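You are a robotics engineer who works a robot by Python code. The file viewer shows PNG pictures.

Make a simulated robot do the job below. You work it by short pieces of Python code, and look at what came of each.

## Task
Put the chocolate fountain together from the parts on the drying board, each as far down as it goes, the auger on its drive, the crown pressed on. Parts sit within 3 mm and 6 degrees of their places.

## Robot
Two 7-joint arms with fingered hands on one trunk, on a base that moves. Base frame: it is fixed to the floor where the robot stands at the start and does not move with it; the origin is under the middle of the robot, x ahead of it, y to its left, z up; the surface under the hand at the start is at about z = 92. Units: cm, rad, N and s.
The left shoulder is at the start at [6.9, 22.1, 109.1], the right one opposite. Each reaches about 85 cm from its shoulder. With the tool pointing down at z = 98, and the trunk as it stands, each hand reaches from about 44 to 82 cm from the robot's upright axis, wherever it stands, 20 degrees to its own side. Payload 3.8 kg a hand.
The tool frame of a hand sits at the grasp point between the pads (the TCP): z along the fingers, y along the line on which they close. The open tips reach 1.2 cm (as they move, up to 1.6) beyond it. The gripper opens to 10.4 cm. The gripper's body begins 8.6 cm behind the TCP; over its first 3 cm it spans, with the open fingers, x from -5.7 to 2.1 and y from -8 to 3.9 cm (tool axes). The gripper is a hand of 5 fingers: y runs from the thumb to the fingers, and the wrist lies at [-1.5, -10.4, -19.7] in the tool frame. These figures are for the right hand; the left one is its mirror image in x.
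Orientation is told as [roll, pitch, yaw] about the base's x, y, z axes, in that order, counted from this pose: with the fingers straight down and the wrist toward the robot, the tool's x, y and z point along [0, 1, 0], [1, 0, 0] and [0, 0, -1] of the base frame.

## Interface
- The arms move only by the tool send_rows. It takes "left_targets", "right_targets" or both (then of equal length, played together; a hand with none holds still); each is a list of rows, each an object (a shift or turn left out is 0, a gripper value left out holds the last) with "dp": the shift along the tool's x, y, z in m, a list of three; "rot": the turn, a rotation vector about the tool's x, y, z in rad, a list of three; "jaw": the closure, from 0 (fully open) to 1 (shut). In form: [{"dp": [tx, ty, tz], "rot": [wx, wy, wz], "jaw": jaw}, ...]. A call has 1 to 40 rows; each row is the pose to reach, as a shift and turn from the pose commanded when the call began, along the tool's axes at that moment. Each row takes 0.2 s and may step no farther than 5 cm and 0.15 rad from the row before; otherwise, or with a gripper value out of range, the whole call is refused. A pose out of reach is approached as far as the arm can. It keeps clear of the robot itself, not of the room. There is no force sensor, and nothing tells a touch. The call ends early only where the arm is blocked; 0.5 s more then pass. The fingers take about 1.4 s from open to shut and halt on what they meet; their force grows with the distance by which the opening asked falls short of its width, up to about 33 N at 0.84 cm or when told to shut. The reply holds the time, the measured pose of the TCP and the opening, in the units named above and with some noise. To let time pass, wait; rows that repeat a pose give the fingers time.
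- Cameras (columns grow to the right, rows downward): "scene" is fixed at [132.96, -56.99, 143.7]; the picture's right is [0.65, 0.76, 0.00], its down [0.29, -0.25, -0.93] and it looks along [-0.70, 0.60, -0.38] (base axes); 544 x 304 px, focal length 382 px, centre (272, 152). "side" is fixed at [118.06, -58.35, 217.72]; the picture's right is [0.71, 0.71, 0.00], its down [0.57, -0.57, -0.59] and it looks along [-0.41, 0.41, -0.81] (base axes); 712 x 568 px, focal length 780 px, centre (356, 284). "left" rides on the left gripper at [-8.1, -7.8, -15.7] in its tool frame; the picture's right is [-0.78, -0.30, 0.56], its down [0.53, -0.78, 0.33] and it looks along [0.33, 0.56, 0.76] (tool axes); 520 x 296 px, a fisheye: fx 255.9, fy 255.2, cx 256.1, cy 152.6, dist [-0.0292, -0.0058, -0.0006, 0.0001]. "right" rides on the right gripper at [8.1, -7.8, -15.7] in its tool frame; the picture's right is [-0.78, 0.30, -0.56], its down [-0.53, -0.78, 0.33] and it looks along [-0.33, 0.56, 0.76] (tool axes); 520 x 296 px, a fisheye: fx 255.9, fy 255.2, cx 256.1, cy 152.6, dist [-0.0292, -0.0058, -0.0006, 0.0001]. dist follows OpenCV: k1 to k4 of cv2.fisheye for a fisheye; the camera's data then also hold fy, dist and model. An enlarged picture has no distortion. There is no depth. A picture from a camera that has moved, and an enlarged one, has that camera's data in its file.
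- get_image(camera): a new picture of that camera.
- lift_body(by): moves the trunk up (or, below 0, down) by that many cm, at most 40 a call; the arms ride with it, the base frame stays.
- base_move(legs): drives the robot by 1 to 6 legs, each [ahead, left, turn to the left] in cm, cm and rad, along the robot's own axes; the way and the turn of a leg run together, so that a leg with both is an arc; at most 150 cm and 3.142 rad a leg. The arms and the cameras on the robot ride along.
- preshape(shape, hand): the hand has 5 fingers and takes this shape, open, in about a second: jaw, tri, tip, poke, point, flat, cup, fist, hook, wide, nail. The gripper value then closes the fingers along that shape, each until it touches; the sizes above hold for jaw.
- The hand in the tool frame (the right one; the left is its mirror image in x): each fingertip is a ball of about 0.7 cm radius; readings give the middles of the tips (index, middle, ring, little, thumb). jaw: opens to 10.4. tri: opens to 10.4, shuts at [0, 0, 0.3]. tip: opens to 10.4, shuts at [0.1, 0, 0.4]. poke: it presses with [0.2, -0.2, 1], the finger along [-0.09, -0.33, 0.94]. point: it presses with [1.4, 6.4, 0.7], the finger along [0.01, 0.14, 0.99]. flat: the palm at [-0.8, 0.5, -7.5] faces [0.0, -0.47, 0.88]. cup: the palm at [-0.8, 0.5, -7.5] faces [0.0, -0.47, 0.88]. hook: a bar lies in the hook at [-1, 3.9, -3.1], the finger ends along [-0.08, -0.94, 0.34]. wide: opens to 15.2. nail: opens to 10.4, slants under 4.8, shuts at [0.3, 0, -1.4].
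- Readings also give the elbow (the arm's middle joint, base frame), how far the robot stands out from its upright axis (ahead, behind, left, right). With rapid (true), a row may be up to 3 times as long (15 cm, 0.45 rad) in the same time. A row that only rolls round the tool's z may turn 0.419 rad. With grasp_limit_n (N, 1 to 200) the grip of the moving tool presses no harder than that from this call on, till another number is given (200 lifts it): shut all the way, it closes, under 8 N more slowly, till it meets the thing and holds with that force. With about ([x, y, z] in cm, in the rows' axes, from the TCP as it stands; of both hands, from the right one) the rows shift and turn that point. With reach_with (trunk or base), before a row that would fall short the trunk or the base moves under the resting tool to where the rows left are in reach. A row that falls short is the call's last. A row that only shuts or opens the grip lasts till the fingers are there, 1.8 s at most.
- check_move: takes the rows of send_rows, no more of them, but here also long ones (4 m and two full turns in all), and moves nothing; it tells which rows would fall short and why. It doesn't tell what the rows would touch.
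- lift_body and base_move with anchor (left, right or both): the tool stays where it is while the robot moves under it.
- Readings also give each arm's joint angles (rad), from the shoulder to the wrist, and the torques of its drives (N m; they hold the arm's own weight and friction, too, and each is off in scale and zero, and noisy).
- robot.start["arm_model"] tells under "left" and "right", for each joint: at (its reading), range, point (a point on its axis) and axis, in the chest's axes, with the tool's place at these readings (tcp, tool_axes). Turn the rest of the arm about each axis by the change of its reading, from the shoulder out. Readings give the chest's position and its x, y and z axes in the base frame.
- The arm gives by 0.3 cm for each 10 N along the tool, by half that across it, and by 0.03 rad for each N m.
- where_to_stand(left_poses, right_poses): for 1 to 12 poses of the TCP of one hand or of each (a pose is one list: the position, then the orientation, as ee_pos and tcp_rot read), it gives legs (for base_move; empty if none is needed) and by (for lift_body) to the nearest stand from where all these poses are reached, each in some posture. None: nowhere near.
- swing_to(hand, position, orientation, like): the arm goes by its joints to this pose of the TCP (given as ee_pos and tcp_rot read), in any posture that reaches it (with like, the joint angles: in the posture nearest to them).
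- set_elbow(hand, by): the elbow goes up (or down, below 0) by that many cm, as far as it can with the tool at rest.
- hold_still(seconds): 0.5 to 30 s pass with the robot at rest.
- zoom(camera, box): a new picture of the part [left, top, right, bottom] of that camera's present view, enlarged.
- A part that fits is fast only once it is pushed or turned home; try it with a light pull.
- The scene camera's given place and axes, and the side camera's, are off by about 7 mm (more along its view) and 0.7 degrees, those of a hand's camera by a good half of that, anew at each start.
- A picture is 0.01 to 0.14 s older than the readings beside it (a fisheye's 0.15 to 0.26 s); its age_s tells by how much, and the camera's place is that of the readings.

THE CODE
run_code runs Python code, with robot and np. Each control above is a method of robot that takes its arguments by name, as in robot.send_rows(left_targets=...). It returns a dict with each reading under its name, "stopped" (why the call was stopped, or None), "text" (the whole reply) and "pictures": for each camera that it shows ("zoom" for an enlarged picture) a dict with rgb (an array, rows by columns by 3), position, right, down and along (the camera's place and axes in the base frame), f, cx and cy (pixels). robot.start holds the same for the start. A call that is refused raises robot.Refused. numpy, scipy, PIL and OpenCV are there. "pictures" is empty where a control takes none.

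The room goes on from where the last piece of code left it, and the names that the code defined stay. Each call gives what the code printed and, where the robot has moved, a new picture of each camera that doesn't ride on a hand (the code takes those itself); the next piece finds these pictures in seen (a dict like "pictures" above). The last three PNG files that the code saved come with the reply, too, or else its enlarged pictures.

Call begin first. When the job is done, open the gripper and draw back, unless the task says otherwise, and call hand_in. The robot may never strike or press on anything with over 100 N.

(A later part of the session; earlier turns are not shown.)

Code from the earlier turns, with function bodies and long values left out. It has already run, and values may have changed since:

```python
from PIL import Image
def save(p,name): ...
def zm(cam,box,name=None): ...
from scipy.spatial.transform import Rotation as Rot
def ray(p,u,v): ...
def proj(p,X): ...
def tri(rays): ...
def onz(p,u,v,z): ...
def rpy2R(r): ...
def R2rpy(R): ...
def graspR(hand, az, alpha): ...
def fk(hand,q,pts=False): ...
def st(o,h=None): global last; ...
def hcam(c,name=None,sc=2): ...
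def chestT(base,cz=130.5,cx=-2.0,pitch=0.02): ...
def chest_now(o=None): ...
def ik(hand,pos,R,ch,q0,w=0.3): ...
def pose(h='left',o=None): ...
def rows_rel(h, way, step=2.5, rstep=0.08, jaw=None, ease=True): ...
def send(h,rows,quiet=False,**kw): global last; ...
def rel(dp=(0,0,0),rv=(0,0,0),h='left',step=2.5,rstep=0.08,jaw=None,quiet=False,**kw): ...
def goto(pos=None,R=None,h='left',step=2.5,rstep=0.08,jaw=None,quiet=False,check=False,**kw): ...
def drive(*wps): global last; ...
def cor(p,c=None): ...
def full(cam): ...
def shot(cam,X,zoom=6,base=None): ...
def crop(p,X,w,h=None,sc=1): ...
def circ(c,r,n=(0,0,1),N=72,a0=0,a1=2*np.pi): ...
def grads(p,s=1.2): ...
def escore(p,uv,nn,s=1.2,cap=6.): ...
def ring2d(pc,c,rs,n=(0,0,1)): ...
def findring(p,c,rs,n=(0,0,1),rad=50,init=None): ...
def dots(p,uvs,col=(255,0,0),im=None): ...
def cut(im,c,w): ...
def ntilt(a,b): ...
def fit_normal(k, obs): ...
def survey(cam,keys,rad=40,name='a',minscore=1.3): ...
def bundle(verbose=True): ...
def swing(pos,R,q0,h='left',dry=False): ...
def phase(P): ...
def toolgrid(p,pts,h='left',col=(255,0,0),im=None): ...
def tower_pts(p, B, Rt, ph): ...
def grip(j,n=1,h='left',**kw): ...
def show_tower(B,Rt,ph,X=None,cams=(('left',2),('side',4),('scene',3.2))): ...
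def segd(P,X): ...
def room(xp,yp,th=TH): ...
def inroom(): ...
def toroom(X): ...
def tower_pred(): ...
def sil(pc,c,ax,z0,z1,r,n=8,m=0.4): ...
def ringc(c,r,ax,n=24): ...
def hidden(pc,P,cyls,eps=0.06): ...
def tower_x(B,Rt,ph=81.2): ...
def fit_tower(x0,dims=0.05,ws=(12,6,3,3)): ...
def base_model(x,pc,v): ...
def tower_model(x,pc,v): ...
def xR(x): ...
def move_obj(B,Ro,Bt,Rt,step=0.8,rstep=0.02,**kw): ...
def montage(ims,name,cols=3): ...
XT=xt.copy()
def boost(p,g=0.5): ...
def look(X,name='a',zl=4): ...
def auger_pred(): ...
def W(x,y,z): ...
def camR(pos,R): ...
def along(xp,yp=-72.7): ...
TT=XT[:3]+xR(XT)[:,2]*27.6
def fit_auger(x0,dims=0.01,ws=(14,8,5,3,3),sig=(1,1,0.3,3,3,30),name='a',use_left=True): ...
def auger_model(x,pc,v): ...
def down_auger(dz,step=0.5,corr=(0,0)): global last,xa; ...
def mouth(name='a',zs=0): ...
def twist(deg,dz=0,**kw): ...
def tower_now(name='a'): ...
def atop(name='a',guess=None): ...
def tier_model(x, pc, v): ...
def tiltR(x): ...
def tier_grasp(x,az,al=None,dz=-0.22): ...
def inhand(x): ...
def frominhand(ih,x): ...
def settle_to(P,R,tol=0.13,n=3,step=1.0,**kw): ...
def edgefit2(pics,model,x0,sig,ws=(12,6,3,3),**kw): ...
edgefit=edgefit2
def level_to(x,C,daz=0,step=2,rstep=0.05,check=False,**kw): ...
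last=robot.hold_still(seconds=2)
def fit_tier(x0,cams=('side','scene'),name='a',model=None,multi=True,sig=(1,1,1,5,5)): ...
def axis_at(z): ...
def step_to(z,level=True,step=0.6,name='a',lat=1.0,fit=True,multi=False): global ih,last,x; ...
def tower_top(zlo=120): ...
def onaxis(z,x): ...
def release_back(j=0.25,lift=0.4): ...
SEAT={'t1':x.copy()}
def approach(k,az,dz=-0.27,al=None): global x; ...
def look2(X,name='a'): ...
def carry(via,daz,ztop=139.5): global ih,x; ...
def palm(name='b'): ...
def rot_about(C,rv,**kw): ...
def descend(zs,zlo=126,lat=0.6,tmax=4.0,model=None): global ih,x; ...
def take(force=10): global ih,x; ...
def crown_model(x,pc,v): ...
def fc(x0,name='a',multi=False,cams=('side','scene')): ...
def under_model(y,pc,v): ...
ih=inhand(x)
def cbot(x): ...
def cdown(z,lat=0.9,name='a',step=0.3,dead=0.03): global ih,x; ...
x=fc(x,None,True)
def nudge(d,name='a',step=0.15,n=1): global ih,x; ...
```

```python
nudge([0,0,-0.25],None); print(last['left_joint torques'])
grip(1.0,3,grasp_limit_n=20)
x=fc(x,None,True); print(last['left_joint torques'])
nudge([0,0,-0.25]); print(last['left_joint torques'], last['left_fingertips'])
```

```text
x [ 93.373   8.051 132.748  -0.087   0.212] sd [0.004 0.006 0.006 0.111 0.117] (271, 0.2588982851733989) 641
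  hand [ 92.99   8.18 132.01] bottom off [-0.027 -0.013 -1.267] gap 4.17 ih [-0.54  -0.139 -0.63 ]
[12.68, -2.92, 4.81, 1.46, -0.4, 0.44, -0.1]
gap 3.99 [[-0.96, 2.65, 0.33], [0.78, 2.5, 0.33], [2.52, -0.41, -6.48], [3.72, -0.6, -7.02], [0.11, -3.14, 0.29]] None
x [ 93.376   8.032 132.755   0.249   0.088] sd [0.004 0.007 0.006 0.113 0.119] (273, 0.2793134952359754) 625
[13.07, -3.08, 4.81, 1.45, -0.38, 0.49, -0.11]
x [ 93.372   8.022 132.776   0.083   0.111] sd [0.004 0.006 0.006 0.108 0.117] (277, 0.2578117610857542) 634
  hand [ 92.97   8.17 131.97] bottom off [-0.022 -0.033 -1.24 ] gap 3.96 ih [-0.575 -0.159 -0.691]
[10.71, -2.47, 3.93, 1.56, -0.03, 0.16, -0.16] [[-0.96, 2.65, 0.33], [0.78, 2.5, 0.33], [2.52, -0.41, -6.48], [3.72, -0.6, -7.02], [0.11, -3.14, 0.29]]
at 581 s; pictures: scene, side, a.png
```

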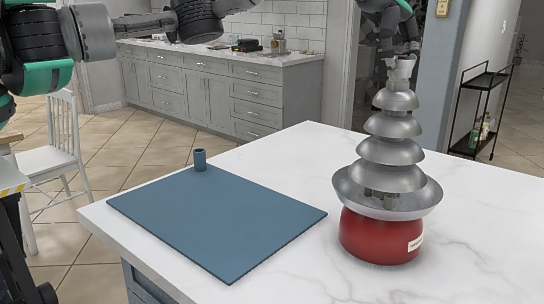

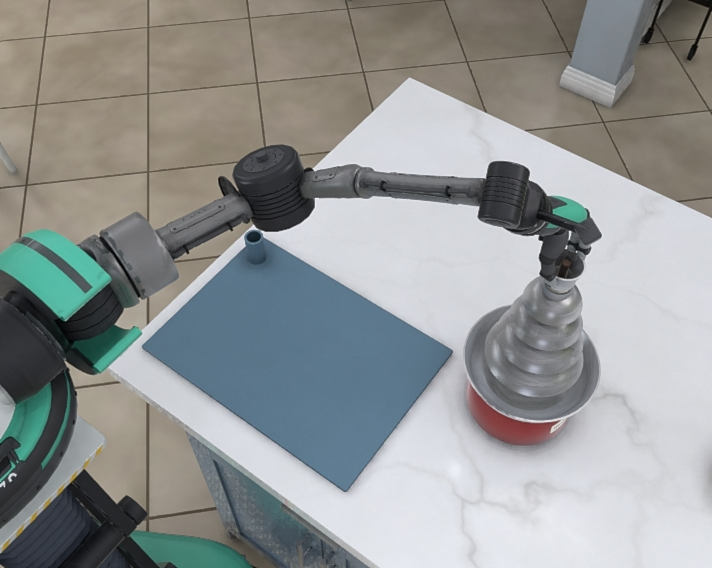

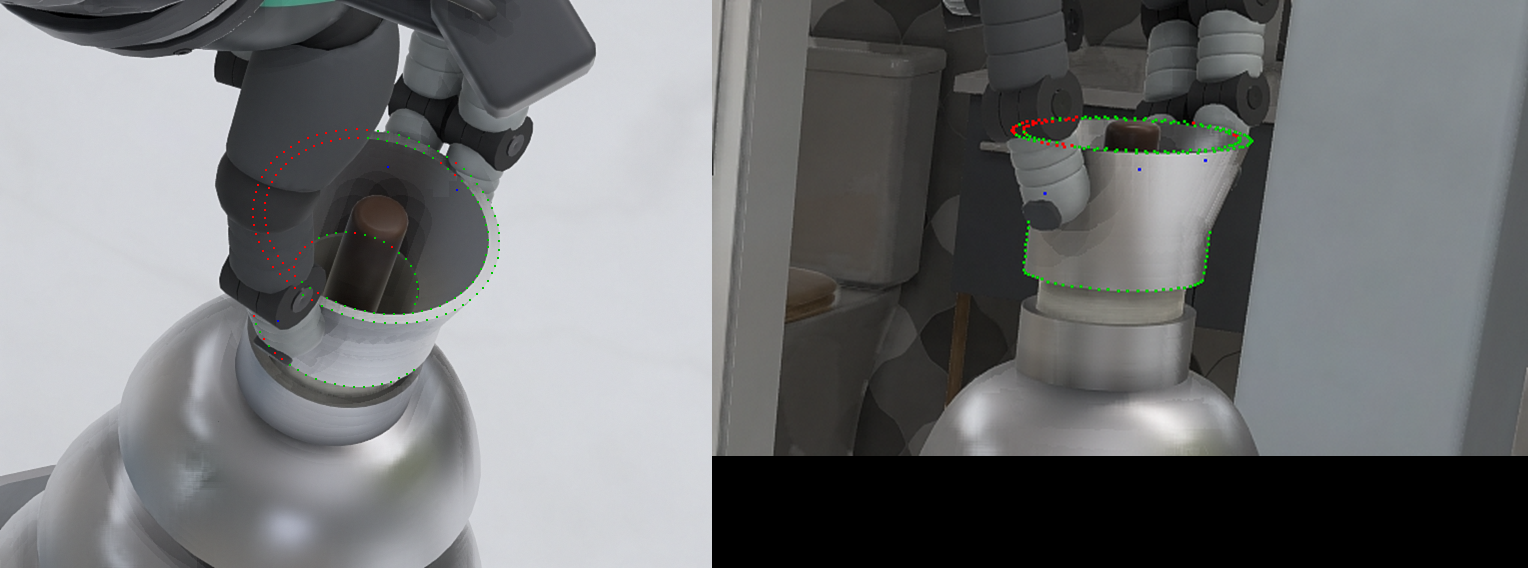

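```python
AM=robot.start['arm_model']['left']; print(AM if len(str(AM))<1500 else str(AM)[:1500]); print([k for k in last if 'chest' in k])
```

```text
{'at': [2.14082, 0.5798, -0.96953, 1.60745, 1.32715, -2.0101, 0.90076], 'range': [[-1.15192, 2.96706], [-0.40143, 2.56563], [-2.56563, 2.56563], [0.03491, 2.51327], [-2.86234, 2.86234], [-2.00713, 2.00713], [-3.00197, 3.00197]], 'point': [[3.96, 15.21, 0.02], [3.96, 22.11, 0.02], [10.13, 26.91, 3.98], [24.75, 36.07, 15.34], [27.35, 30.17, 24.13], [28.45, 14.35, 39.81], [32.59, 14.35, 36.2]], 'axis': [[0.0, -1.0, 0.0], [-0.5399, 0.0, 0.8417], [-0.7042, -0.5478, -0.4516], [0.7061, -0.4733, -0.5268], [-0.049, 0.7094, -0.7031], [-0.5153, -0.621, -0.5906], [-0.7536, 0.0, 0.6574]], 'slides': [False, False, False, False, False, False, False], 'tcp': [42.73, 12.85, 22.66], 'tool_axes': [[-0.0001, 1.0, 0.0], [0.9785, 0.0001, 0.2062], [0.2062, 0.0, -0.9785]]}
['chest position', 'chest axes']
at 581 s; pictures: none, as the robot has not moved
```

```python
def jac(o):
    q=np.array(o['left_joint angles']); Rr=np.eye(3); t=np.zeros(3); ps=[];ax=[]
    for i in range(7):
        p=Rr@np.array(AM['point'][i])+t; a=Rr@np.array(AM['axis'][i]); a/=np.linalg.norm(a); ps.append(p); ax.append(a)
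        dR=Rot.from_rotvec(a*(q[i]-AM['at'][i])).as_matrix(); Rr=dR@Rr; t=dR@(t-p)+p
    tcp=Rr@np.array(AM['tcp'])+t; A=np.array(o['chest axes']).T
    J=np.array([A@np.cross(a,tcp-p)/100 for a,p in zip(ax,ps)])
    return J, A@tcp+np.array(o['chest position'])
J,tcpw=jac(last); print(tcpw,pose()[0]); print(J)
tau0=np.mean([[13.33,-3.31,5.13,1.4,-0.54,0.69,-0.09],[13.55,-2.37,5.16,1.8,-0.59,0.66,-0.04],[12.73,-2.71,4.78,2.04,-0.34,0.35,-0.08]],0)
def force(o=None):
    o=o or last; J,_=jac(o); w=np.array([1,1,1.5,1.5,3,3,3.])
    return np.linalg.lstsq(J*w[:,None],(np.array(o['left_joint torques'])-tau0)*w,rcond=None)[0]
print('F on crown',force())
grip(1.0,3,grasp_limit_n=33); print(force())
pushed=0.25
for i in range(3):
    nudge([0,0,-0.2],'a'); pushed+=0.2; F=force(); print('pushed',pushed,'F',F)
    if np.hypot(*x[3:5])>1.5 or np.linalg.norm((cbot(x)-TT)[:2])>0.2 or -F[2]>22 or ih[0][2]<-1.1: break
```

```text
[ 92.796   8.158 131.968] [ 92.97   8.17 131.97]
[[ 0.043  0.006  0.477]
 [-0.499  0.389 -0.088]
 [ 0.071 -0.028  0.337]
 [ 0.208 -0.289  0.084]
 [ 0.09  -0.187 -0.082]
 [ 0.195  0.052  0.089]
 [ 0.032  0.013  0.017]]
F on crown [-0.074 -0.566 -4.211]
gap 3.55 [[-1.06, 2.64, 0.4], [0.78, 2.5, 0.33], [2.52, -0.41, -6.48], [3.72, -0.6, -7.02], [-0.03, -2.98, 0.31]] None
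[ 0.553 -0.239 -3.31 ]
x [ 93.375   8.052 132.773  -0.074   0.159] sd [0.004 0.006 0.006 0.109 0.114] (272, 0.24960401856214343) 648
  hand [ 92.9    8.07 131.86] bottom off [-0.022 -0.012 -1.242] gap 3.48 ih [-0.677 -0.031 -0.775]
pushed 0.45 F [-0.296 -0.541 -5.259]
x [ 93.37    8.059 132.766   0.026   0.099] sd [0.004 0.007 0.006 0.109 0.122] (273, 0.26384571763143855) 650
  hand [ 92.86   8.17 131.97] bottom off [-0.023  0.001 -1.249] gap 3.45 ih [-0.68  -0.124 -0.655]
pushed 0.65 F [-0.115 -0.539 -7.343]
x [ 93.361   8.006 132.77    0.08    0.095] sd [0.004 0.007 0.006 0.105 0.122] (272, 0.2495482329153517) 648
  hand [ 92.79   8.04 131.89] bottom off [-0.032 -0.049 -1.246] gap 3.49 ih [-0.766 -0.046 -0.716]
pushed 0.8500000000000001 F [ -0.049  -0.854 -11.028]
at 584 s; pictures: scene, side, a.png
```

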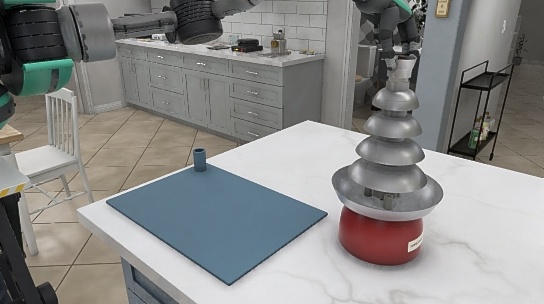

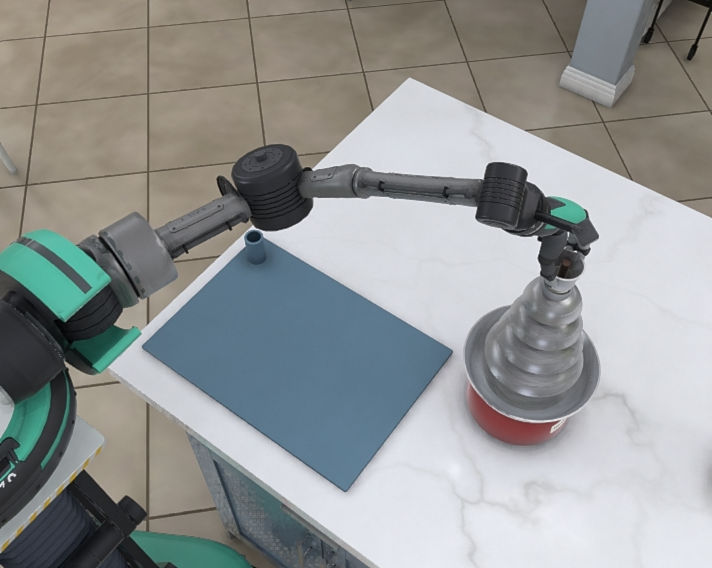

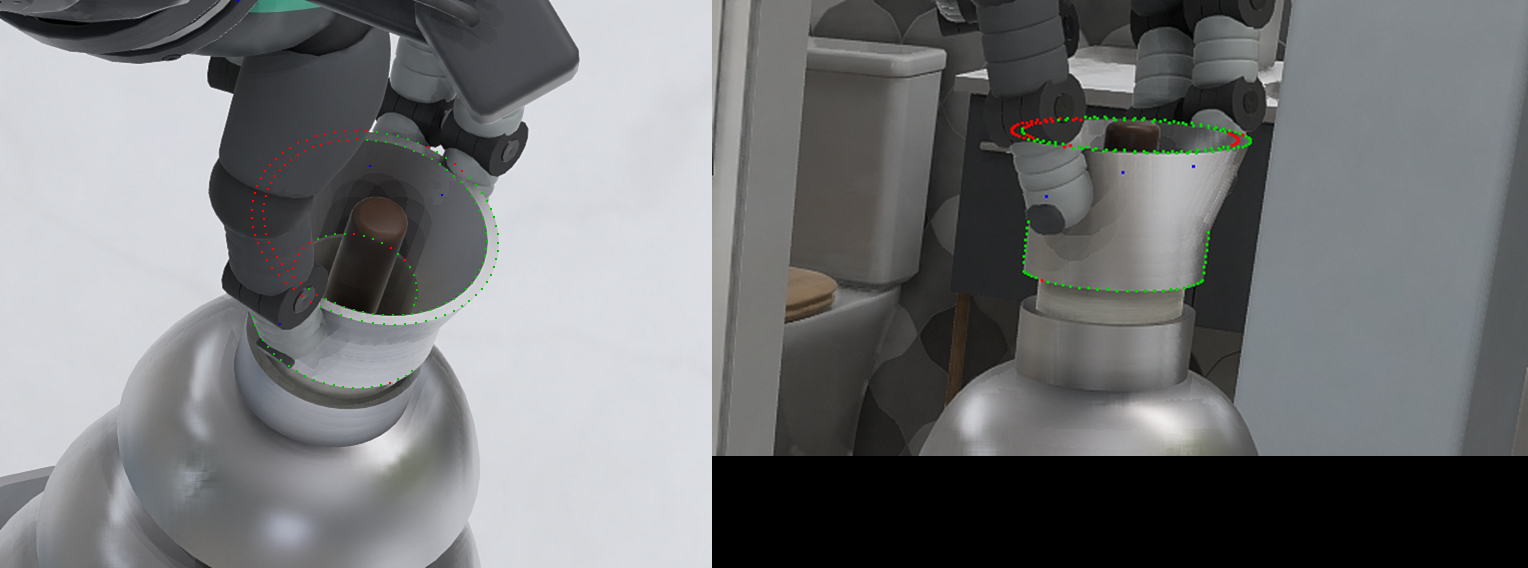

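```python
for i in range(5):
    e=np.clip((TT[:2]-[0.02,0.01]-cbot(x)[:2])*0.8,-0.08,0.08)
    nudge([*e,-0.2],'a'); pushed+=0.2; F=force(); print('pushed',pushed,'F',F)
    if np.hypot(*x[3:5])>1.5 or np.linalg.norm((cbot(x)-TT)[:2])>0.2 or -F[2]>21 or ih[0][2]<-1.15: break
```

```text
x [ 93.36    7.989 132.772   0.134   0.032] sd [0.004 0.006 0.006 0.108 0.125] (274, 0.23340485475969017) 642
  hand [ 92.81   8.05 131.82] bottom off [-0.029 -0.062 -1.244] gap 3.49 ih [-0.764 -0.07  -0.79 ]
pushed 1.05 F [ -1.004  -2.223 -12.831]
x [ 93.389   8.106 132.767  -0.075   0.13 ] sd [0.004 0.006 0.006 0.109 0.121] (265, 0.25092678694948484) 636
  hand [ 92.77   8.18 131.66] bottom off [-0.007  0.042 -1.249] gap 3.49 ih [-0.868 -0.086 -0.924]
pushed 1.25 F [  0.234  -1.602 -14.66 ]
x [ 93.368   8.025 132.769   0.082   0.092] sd [0.004 0.007 0.006 0.109 0.123] (273, 0.260502064549793) 642
  hand [ 92.75   8.17 131.38] bottom off [-0.025 -0.03  -1.247] gap 3.37 ih [-0.931 -0.152 -1.201]
pushed 1.45 F [ -0.965  -2.397 -11.851]
at 587 s; pictures: scene, side, a.png
```

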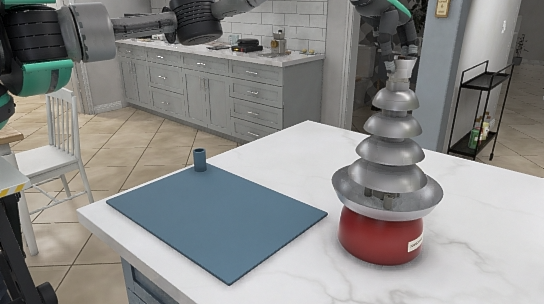

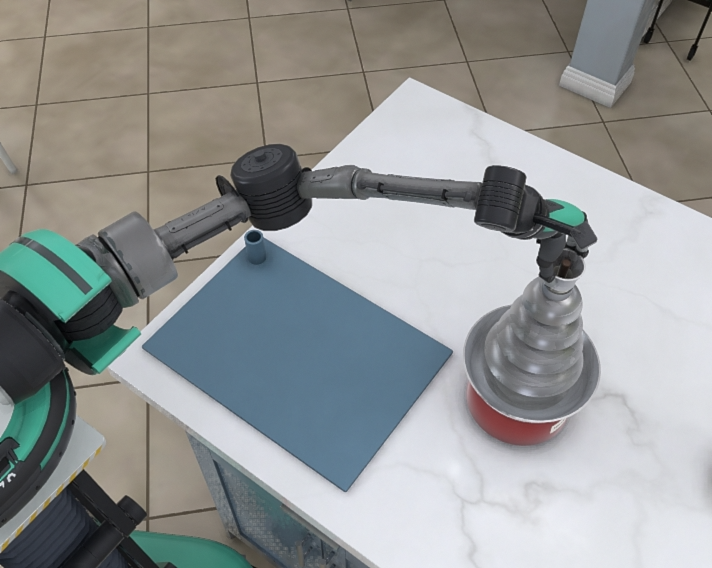

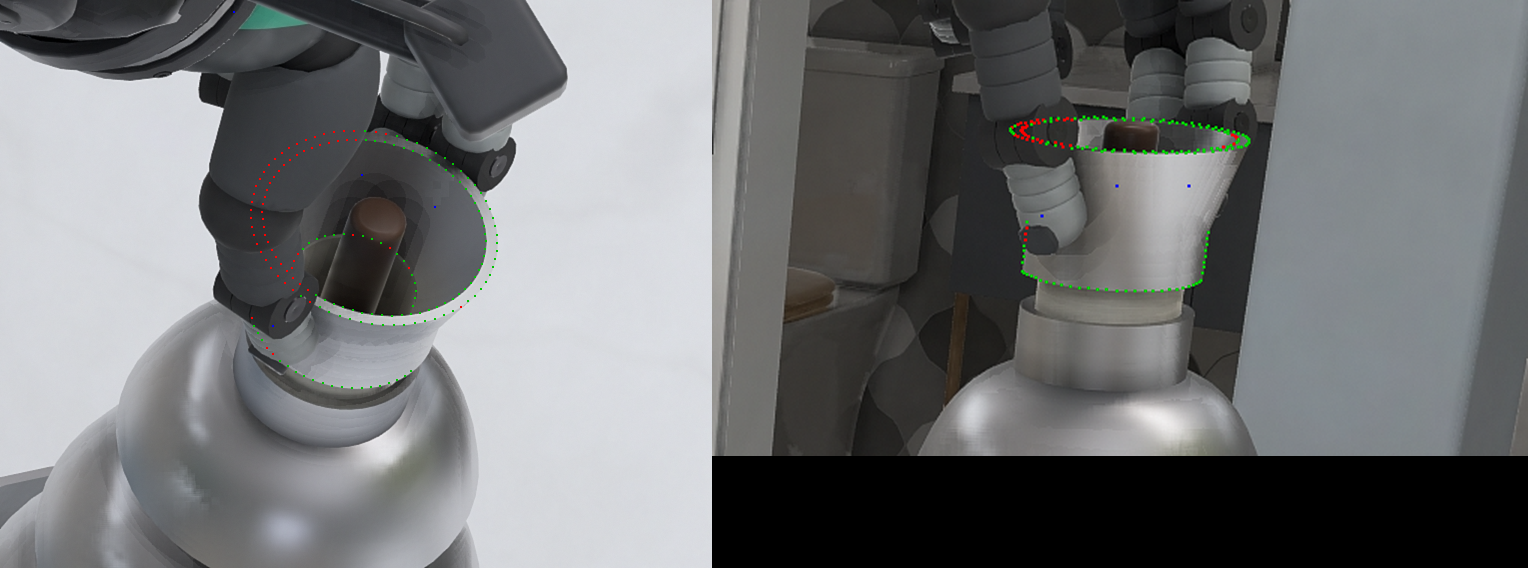

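```python
def collar4():
    s=SEAT[3] if not isinstance(SEAT,dict) else SEAT[max(SEAT)]
    return fit_tier(np.array(s),name=None,multi=False)
print(type(SEAT), len(SEAT))
t4=collar4()
for i in range(3):
    nudge([0,0,0.2],None); F=force(); print('F',F)
    if F[2]>-3: break
grip(1.0,3,grasp_limit_n=12); x=fc(x,'a'); print(force())
```

```text
<class 'dict'> 4
x [ 93.378   7.972 128.509   0.982  -0.09 ] sd [0.005 0.008 0.007 0.118 0.083] (321, 0.2531958727287508) 661
x [ 93.385   8.073 132.769  -0.036   0.153] sd [0.004 0.006 0.005 0.101 0.117] (274, 0.25163245973080417) 650
  hand [ 92.77   8.21 131.4 ] bottom off [-0.012  0.011 -1.246] gap 3.36 ih [-0.92  -0.145 -1.185]
F [ 0.759 -1.401 -9.144]
x [ 93.39    8.087 132.767  -0.081   0.171] sd [0.004 0.006 0.006 0.102 0.119] (268, 0.2513327675746735) 644
  hand [ 92.73   8.26 131.43] bottom off [-0.007  0.022 -1.249] gap 3.3 ih [-0.952 -0.185 -1.146]
F [ 0.307 -0.58  -7.452]
x [ 93.42    8.134 132.767  -0.208   0.176] sd [0.004 0.006 0.006 0.109 0.123] (262, 0.24869465715621336) 639
  hand [ 92.78   8.32 131.36] bottom off [ 0.022  0.062 -1.249] gap 3.26 ih [-0.952 -0.207 -1.214]
F [ 1.166  0.122 -4.057]
gap 3.7 [[-0.91, 2.46, 0.39], [0.77, 2.28, 0.27], [2.48, -0.45, -6.6], [3.72, -0.6, -7.02], [-0.02, -2.89, 0.31]] None
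x [ 93.409   8.121 132.77   -0.059   0.204] sd [0.004 0.006 0.006 0.107 0.124] (271, 0.2550232784422221) 640
[ 1.073  0.182 -4.194]
at 591 s; pictures: scene, side, a.png
```

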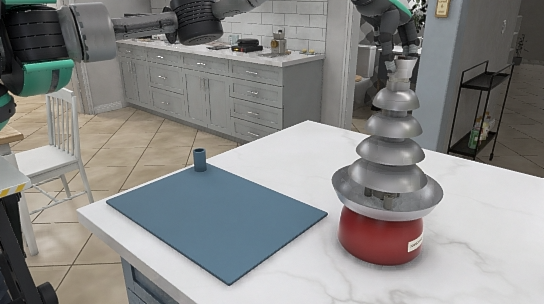

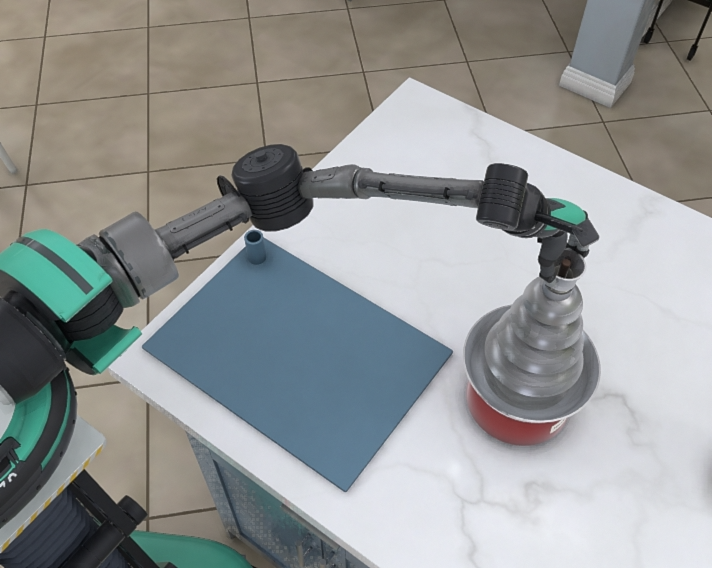

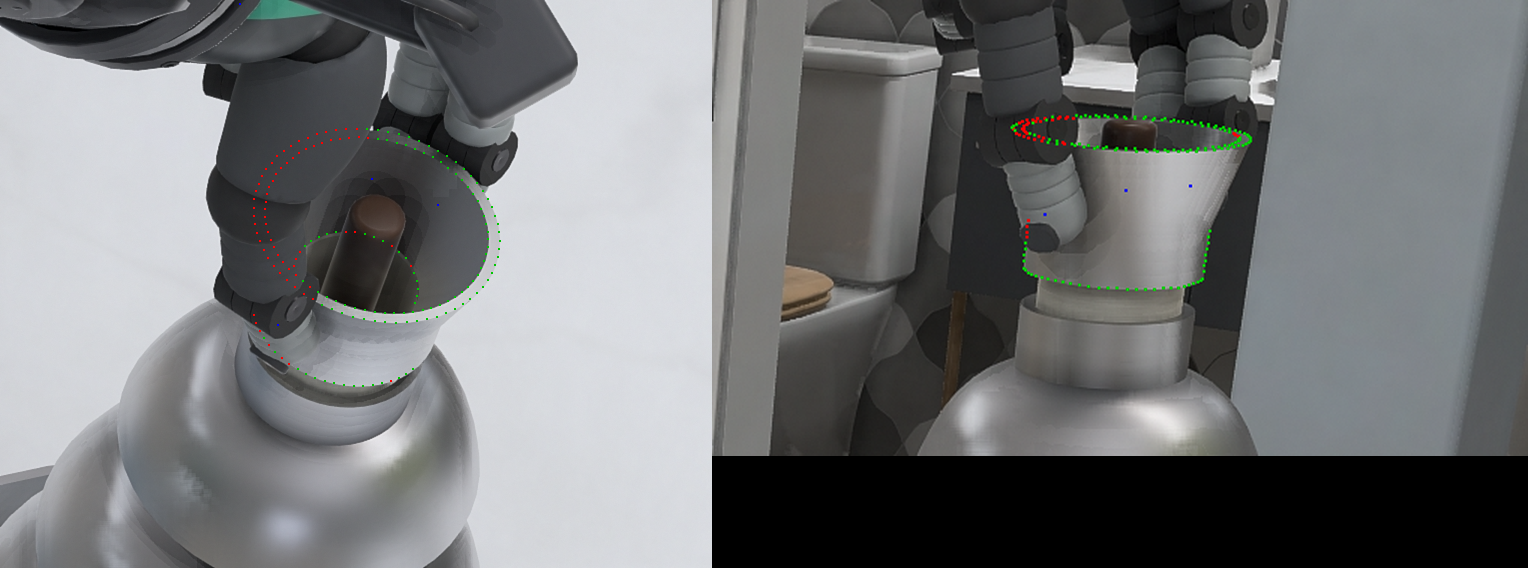

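```python
def up(dz,lat=0.7):
    global x,ih
    e=np.clip((TT[:2]-[0.01,0.01]-cbot(x)[:2])*lat,-0.08,0.08)
    rows=rows_rel('left',[([*e,dz],np.eye(3))],0.15); rows+=[rows[-1]]
    send('left',rows,quiet=True); x=fc(x,'a',True); ih=inhand(x); t=collar4(); F=force()
    print('  hand',pose()[0],'crown z %.3f collar z %.3f diff %.3f'%(x[2],t[2],x[2]-t[2]),'F',F); return t,F
for i in range(7):
    t,F=up(0.15)
    if x[2]>132.85 or F[2]>4: break
```

```text
x [ 93.425   8.078 132.774   0.029   0.258] sd [0.005 0.006 0.006 0.109 0.123] (267, 0.2621181976780924) 646
x [ 93.426   8.017 128.511   0.858   0.023] sd [0.005 0.008 0.007 0.121 0.086] (318, 0.2567421151304884) 660
  hand [ 92.79   8.29 131.39] crown z 132.774 collar z 128.511 diff 4.263 F [ 0.691 -0.764 -1.941]
x [ 93.432   8.055 132.777   0.02    0.251] sd [0.004 0.006 0.006 0.105 0.127] (270, 0.25284650358465566) 645
x [ 93.431   7.997 128.516   0.983   0.048] sd [0.005 0.008 0.007 0.121 0.084] (316, 0.251269913026971) 659
  hand [ 92.83   8.19 131.49] crown z 132.777 collar z 128.516 diff 4.262 F [ 0.916 -0.316  0.496]
x [ 93.418   8.037 132.777   0.047   0.188] sd [0.004 0.007 0.006 0.111 0.123] (267, 0.2604085471331168) 645
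x [ 93.421   7.981 128.516   0.997   0.017] sd [0.005 0.008 0.007 0.12  0.086] (316, 0.2582477641000865) 663
  hand [ 92.81   8.17 131.52] crown z 132.777 collar z 128.516 diff 4.261 F [0.531 0.15  3.059]
x [ 93.621   8.079 132.804   0.024   0.641] sd [0.004 0.006 0.006 0.104 0.12 ] (266, 0.2635033664009403) 649
x [ 93.59    8.032 128.538   0.96    0.469] sd [0.005 0.008 0.007 0.113 0.082] (322, 0.26253570638748924) 666
  hand [ 92.91   8.26 131.52] crown z 132.804 collar z 128.538 diff 4.266 F [ 0.536 -0.247  5.482]
at 594 s; pictures: scene, side, a.png
```

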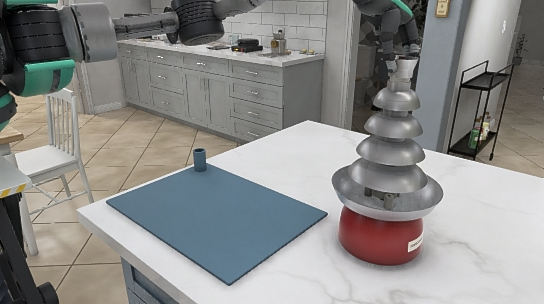

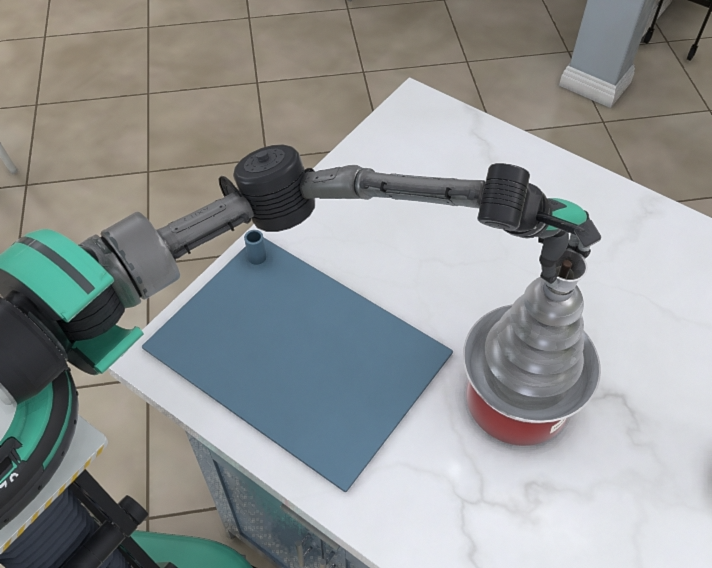

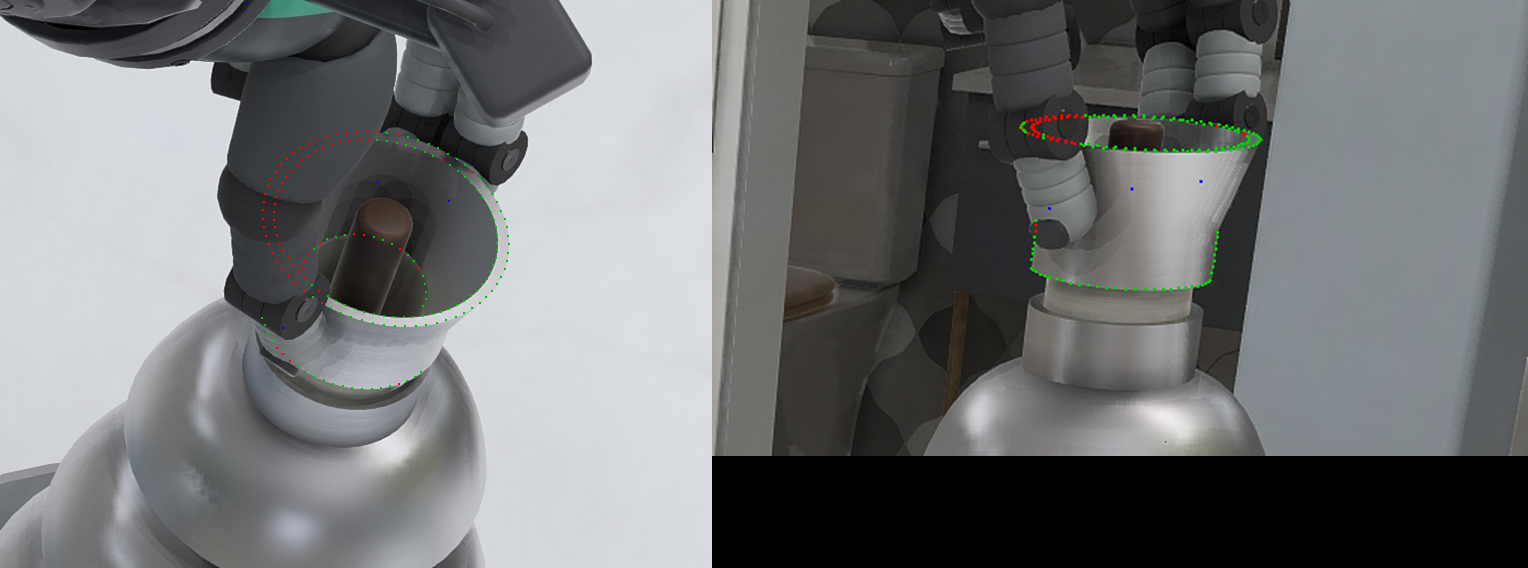

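```python
for i in range(5):
    t,F=up(-0.15,lat=0.3)
    if F[2]<-3: break
up(0.12,lat=0.3)
grip(1.0,2,grasp_limit_n=4)
for gp in (4.6,5.4,6.4,7.6): grip(1-gp/10.35)
x=fc(x,'a',True); collar4(); st(last,'left')
```

```text
x [ 93.557   7.963 132.807   0.283   0.539] sd [0.005 0.007 0.007 0.116 0.135] (268, 0.2819337485744642) 646
x [ 93.535   7.93  128.542   1.211   0.336] sd [0.005 0.008 0.007 0.114 0.086] (331, 0.26963705097562135) 667
  hand [ 92.86   8.09 131.38] crown z 132.807 collar z 128.542 diff 4.265 F [0.381 0.322 2.541]
x [ 93.417   8.106 132.779  -0.012   0.217] sd [0.004 0.007 0.006 0.11  0.12 ] (261, 0.25179675404467483) 633
x [ 93.416   8.054 128.511   0.878   0.082] sd [0.005 0.008 0.007 0.118 0.084] (315, 0.2522943028981722) 660
  hand [ 92.78   8.26 131.38] crown z 132.779 collar z 128.511 diff 4.267 F [ 0.343 -0.108  1.635]
x [ 93.347   8.068 132.775   0.107   0.078] sd [0.004 0.007 0.006 0.109 0.121] (262, 0.25751910556271174) 638
x [ 93.358   8.017 128.515   1.     -0.046] sd [0.005 0.008 0.007 0.114 0.084] (319, 0.252496338495781) 664
  hand [ 92.77   8.18 131.45] crown z 132.775 collar z 128.515 diff 4.260 F [-0.08  -0.492 -0.138]
x [ 93.325   8.002 132.779   0.238   0.051] sd [0.004 0.006 0.006 0.109 0.12 ] (269, 0.25946636568326703) 644
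x [ 93.335   7.957 128.518   1.162  -0.155] sd [0.005 0.008 0.007 0.117 0.084] (327, 0.2567674855016752) 667
  hand [ 92.79   8.12 131.41] crown z 132.779 collar z 128.518 diff 4.261 F [-1.457 -1.133 -3.913]
x [ 93.327   7.997 132.778   0.239   0.075] sd [0.004 0.006 0.006 0.105 0.121] (267, 0.2581276601307305) 646
x [ 93.34    7.952 128.52    1.188  -0.101] sd [0.005 0.008 0.007 0.12  0.087] (326, 0.25934373037483216) 665
  hand [ 92.8    8.13 131.42] crown z 132.778 collar z 128.520 diff 4.258 F [-0.861 -0.881 -2.713]
gap 3.75 [[-0.86, 2.56, 0.42], [0.77, 2.34, 0.42], [2.48, -0.45, -6.6], [3.72, -0.6, -7.02], [0.0, -2.99, 0.35]] None
gap 4.62 [[-0.95, 2.97, 0.34], [0.79, 3.02, 0.36], [2.55, -0.64, -6.17], [3.65, -0.73, -6.52], [-0.04, -3.19, 0.28]] None
gap 5.41 [[-0.89, 3.4, 0.29], [0.87, 3.41, 0.42], [2.48, -0.62, -5.65], [3.68, -0.77, -6.19], [-0.01, -3.46, 0.33]] None
gap 6.35 [[-0.91, 3.89, 0.44], [0.75, 3.9, 0.41], [2.48, -0.62, -5.65], [3.68, -0.82, -6.17], [-0.01, -3.99, 0.26]] None
gap 7.62 [[-0.94, 4.55, 0.39], [0.85, 4.45, 0.37], [2.48, -0.62, -5.65], [3.68, -0.82, -6.17], [-0.04, -4.58, 0.34]] None
x [ 93.374   8.172 132.771  -0.044   0.048] sd [0.004 0.006 0.005 0.094 0.111] (291, 0.2418715422121616) 701
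x [ 93.375   8.116 128.502   0.794  -0.061] sd [0.006 0.008 0.007 0.119 0.087] (306, 0.26002144587059023) 638
t=601.6 stopped=None base=[54.4, -64.9, 0.147] chest=[51.79, -65.27, 136.23] out=[51.8, 32.7, 73.9, 50.4]
  left pos=[92.84, 8.17, 131.36] rot=[-0.245, -0.007, 1.619] gap=7.62 elbow=[58.34, -14.22, 138.38] q=[1.747, 1.307, -1.368, 1.187, 0.894, -1.534, 1.318]
at 602 s; pictures: scene, side, a.png
```

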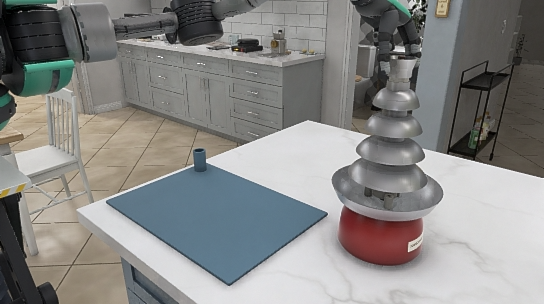

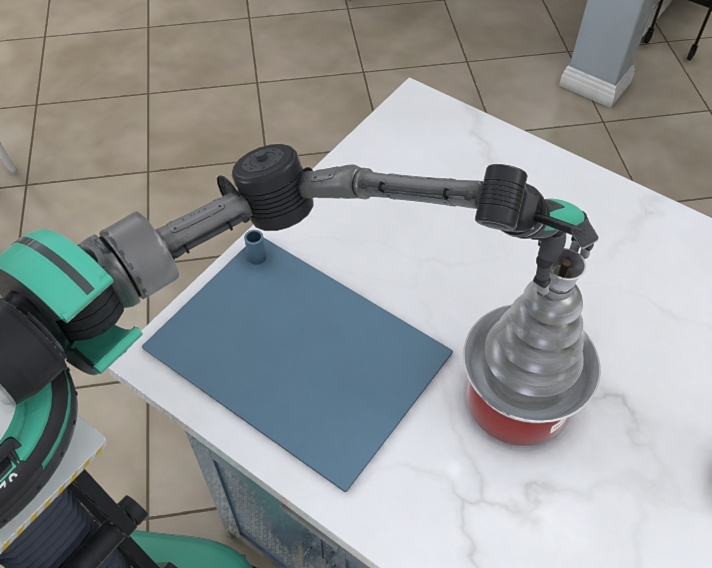

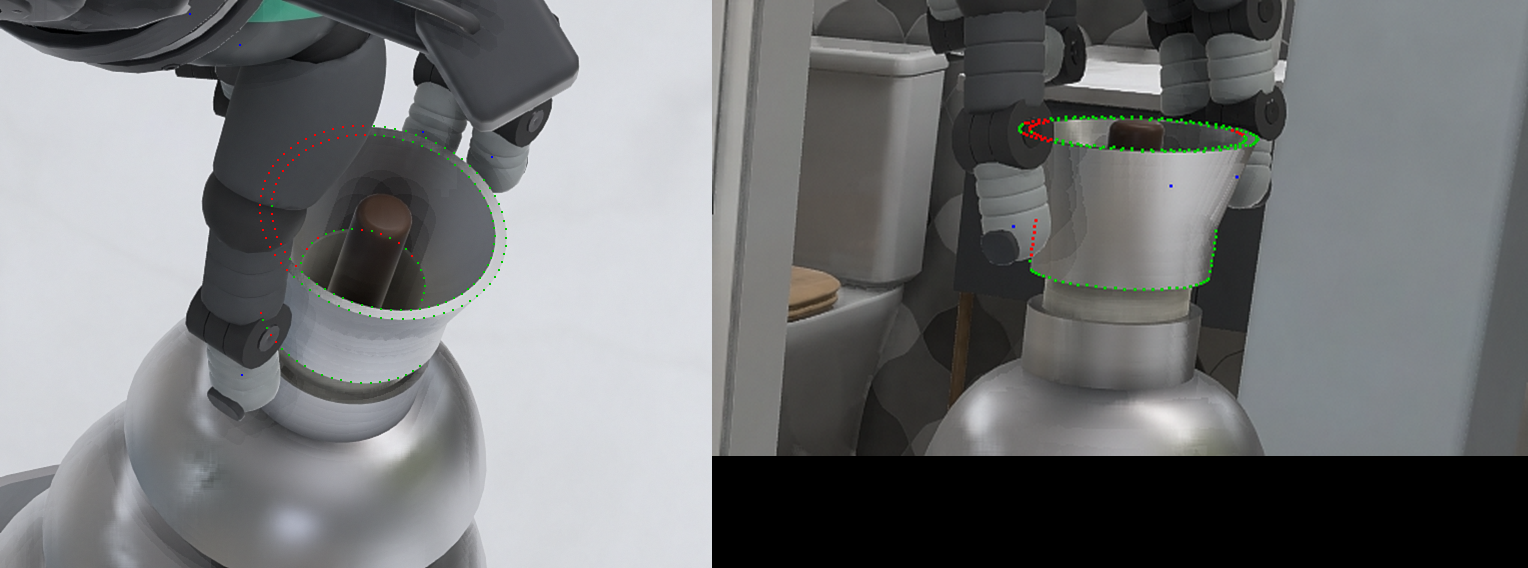

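```python
rel([0,0,5.5],step=0.8,quiet=True)
print(goto([76,-4,138],None,check=True).split('\n')[0])
goto([76,-4,138],None,step=2.0,jaw=0.0)
robot.hold_still(seconds=2.0)
x=fc(x,None,True)
for k in SEAT:
    print(k,np.round(SEAT[k][:5],2)); fit_tier(np.array(SEAT[k]),name=None,multi=False)
pa=robot.zoom(camera='scene',box=[250,40,544,275])['pictures']['zoom']
pb=robot.zoom(camera='side',box=[420,240,660,455])['pictures']['zoom']
montage([Image.fromarray(pa['rgb']).resize((int(pa['rgb'].shape[1]*2),int(pa['rgb'].shape[0]*2)),Image.LANCZOS),Image.fromarray(pb['rgb'])],'a')
atop('b',133.07)
```

```text
every row is in reach
t=606.8 stopped=None base=[54.4, -64.9, 0.147] chest=[51.68, -65.27, 136.45] out=[51.7, 32.7, 64.7, 50.4]
  left pos=[75.93, -4.09, 137.98] rot=[-0.247, -0.007, 1.619] gap=10.11 elbow=[44.56, -14.83, 136.25] q=[1.913, 1.785, -1.213, 1.99, 1.058, -1.984, 1.421]
x [ 93.375   8.17  132.771  -0.122   0.138] sd [0.004 0.005 0.005 0.083 0.096] (362, 0.25712127633389237) 925
t1 [ 93.46   8.09 113.47  -0.13   0.7 ]
x [ 93.419   8.183 113.42   -0.318   0.47 ] sd [0.011 0.012 0.015 0.133 0.111] (202, 0.3109864242380195) 417
t2 [ 93.3    8.1  118.49  -0.11  -0.98]
x [ 93.408   8.005 118.695   1.47    0.024] sd [0.011 0.018 0.02  0.204 0.164] (195, 0.4824338754567223) 412
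t3 [ 93.35   8.12 123.49  -0.34  -0.88]
x [ 93.301   8.206 123.445  -0.619  -1.159] sd [0.008 0.012 0.012 0.14  0.106] (193, 0.25531579464300797) 411
t4 [ 93.39   8.08 128.49   0.53  -0.11]
x [ 93.377   8.12  128.503   0.726  -0.032] sd [0.005 0.008 0.007 0.118 0.084] (328, 0.26580023505397476) 682
at 609 s; pictures: scene, side, a.png, b.png
```

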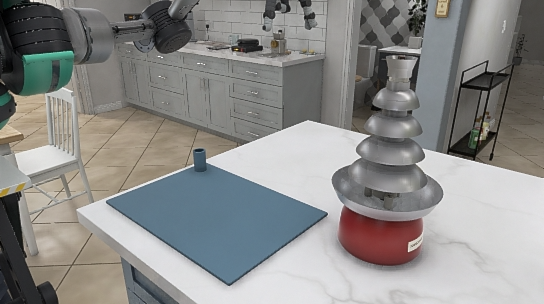

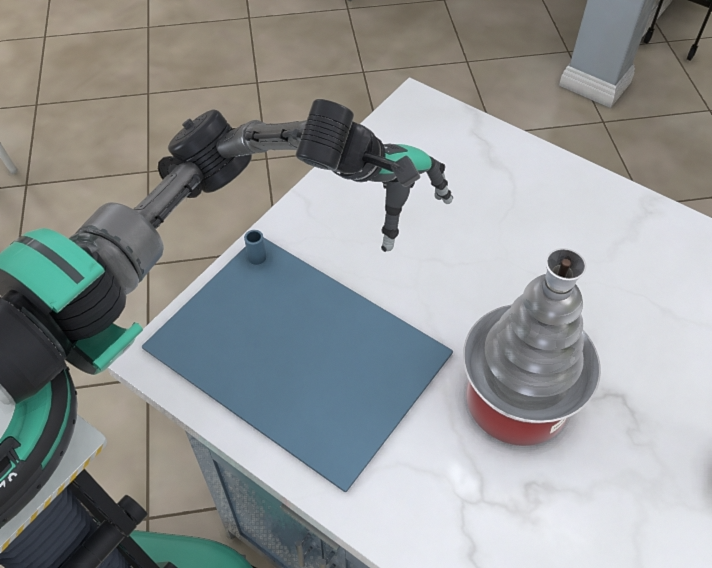

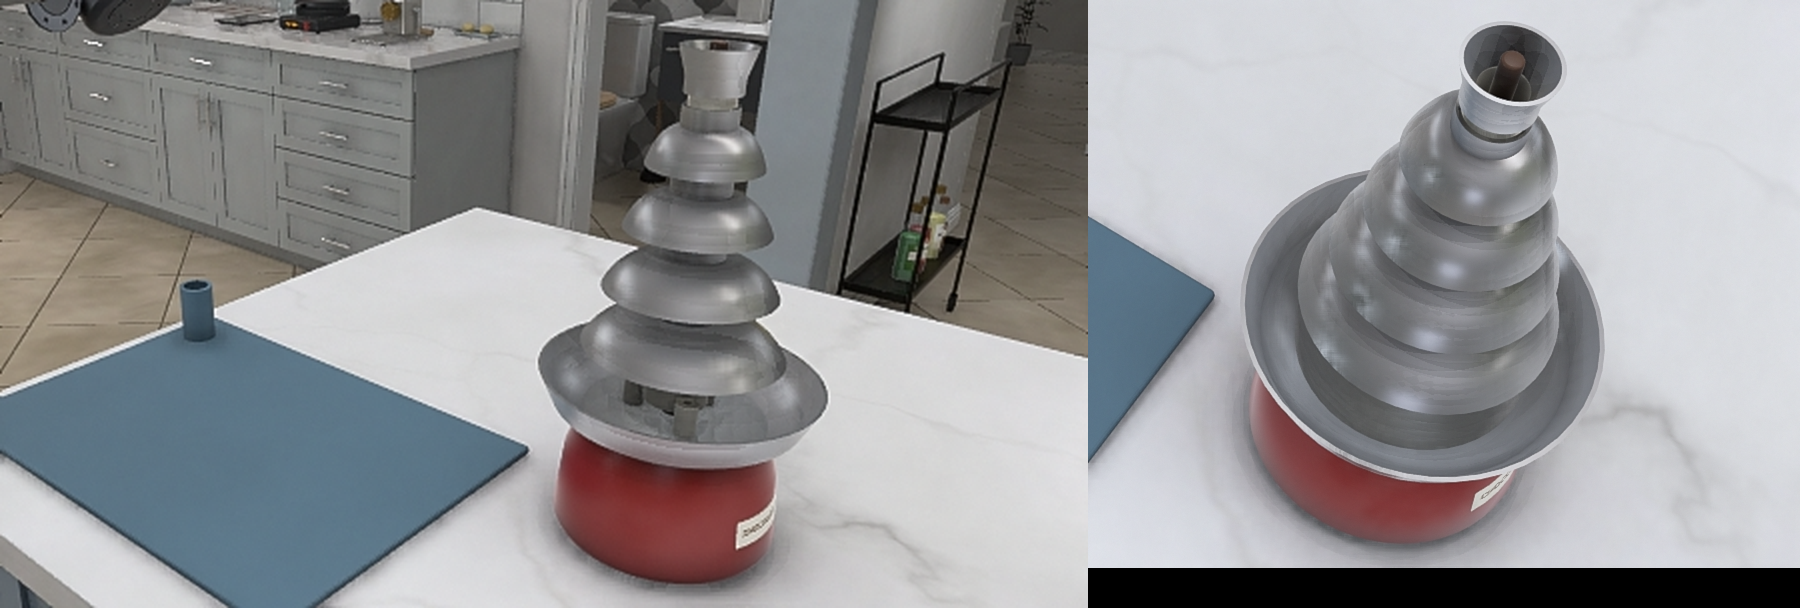

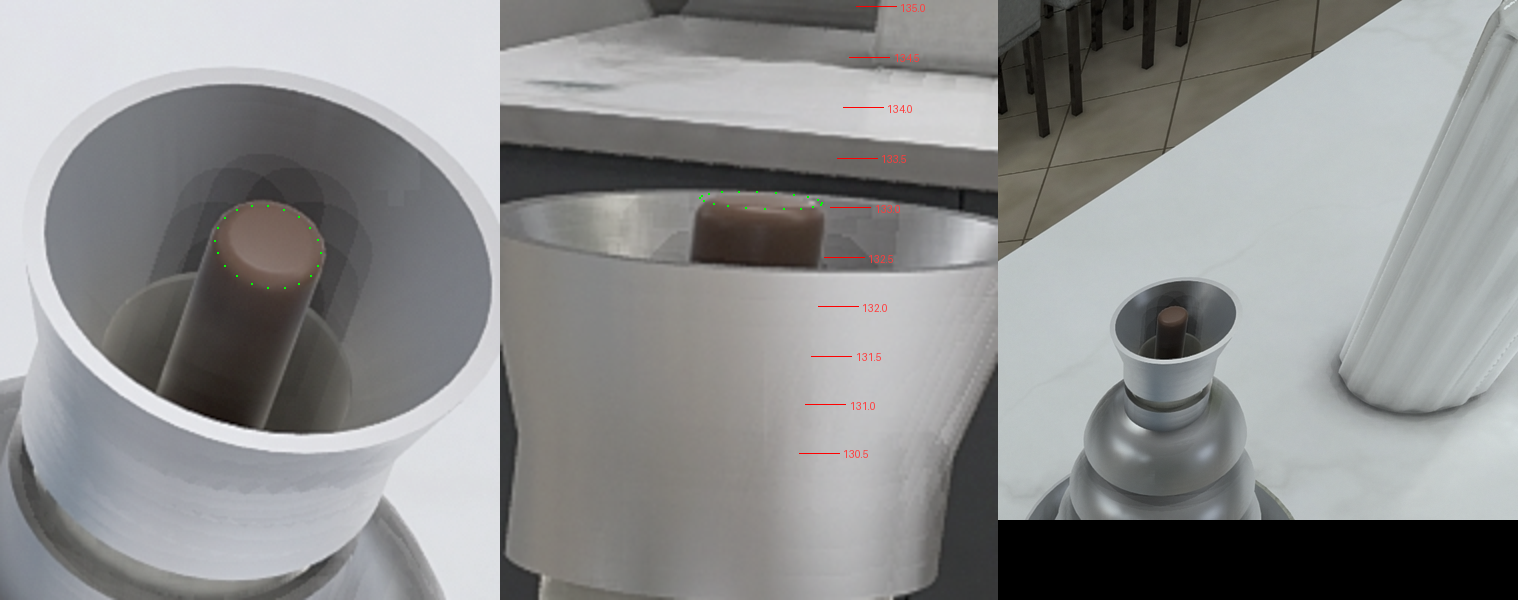

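```python
ims=[]
for c in ('scene','side'):
    p=shot(c,np.array(SEAT['t2'][:3])-[0,0,3.5],zoom=4 if c=='scene' else 4.5); pc=cor(p)
    sc=3 if c=='scene' else 1
    q=crop(p,np.array(SEAT['t2'][:3])-[0,0,3.5],1100 if c=='scene' else 700,900 if c=='scene' else 560,sc); pc=cor(q); im=Image.fromarray(boost(q,0.8)['rgb'])
    for k,col in (('t1',(0,255,255)),('t2',(255,0,0)),('t3',(0,255,0))):
        Pm,T,vis=tier_model(np.array(SEAT[k]),pc,True); dots(q,proj(pc,Pm[vis]),col,im)
    ims.append(im)
montage(ims,'a')
# refit tier 2 on its lower rim only
def rimonly(y,pc,v):
    Pm,T,vis=tier_model(y,pc,v); 
    if v:
        cd=pc['position']-y[:3]; cd[2]=0; cd/=np.linalg.norm(cd)
        vis=vis&(Pm[:,2]<y[2]-3.0)&((Pm-y[:3])@cd>-1)
    return Pm,T,vis
for k in SEAT:
    y0=np.array(SEAT[k]); pics=[shot('side',y0[:3]-[0,0,3],zoom=5),shot('scene',y0[:3]-[0,0,3],zoom=4.5)]
    y,sd,ii,q=edgefit(pics,rimonly,y0,[0.3,0.3,0.5,3,3]+[0]*(len(y0)-5),(6,4,3,2)); print(k,y[:5],sd[:5],q)
p=shot('scene',XT[:3]+[0,0,1.5]); q=crop(p,XT[:3]+[0,0,1.5],1200,700,3); pc=cor(q); im=Image.fromarray(boost(q,0.6)['rgb'])
Pm,T,vis=tower_model(XT,pc,True); dots(q,proj(pc,Pm[vis&(Pm[:,2]<107)]),(0,255,0),im); im.save('b.png')
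```

```text
t1 [ 93.45    8.127 113.5     0.178   0.796] [0.015 0.022 0.035 0.242 0.188] (114, 0.23206717469239876)
t2 [ 93.326   8.13  118.513   0.145  -0.938] [0.014 0.022 0.029 0.251 0.184] (119, 0.2330410839038597)
t3 [ 93.33    8.148 123.512   0.017  -0.853] [0.014 0.022 0.024 0.256 0.184] (119, 0.017827529106884378)
t4 [ 93.371   8.116 128.501   0.784  -0.122] [0.016 0.025 0.021 0.302 0.213] (121, 0.22383809894202997)
at 609 s; pictures: a.png, b.png
```

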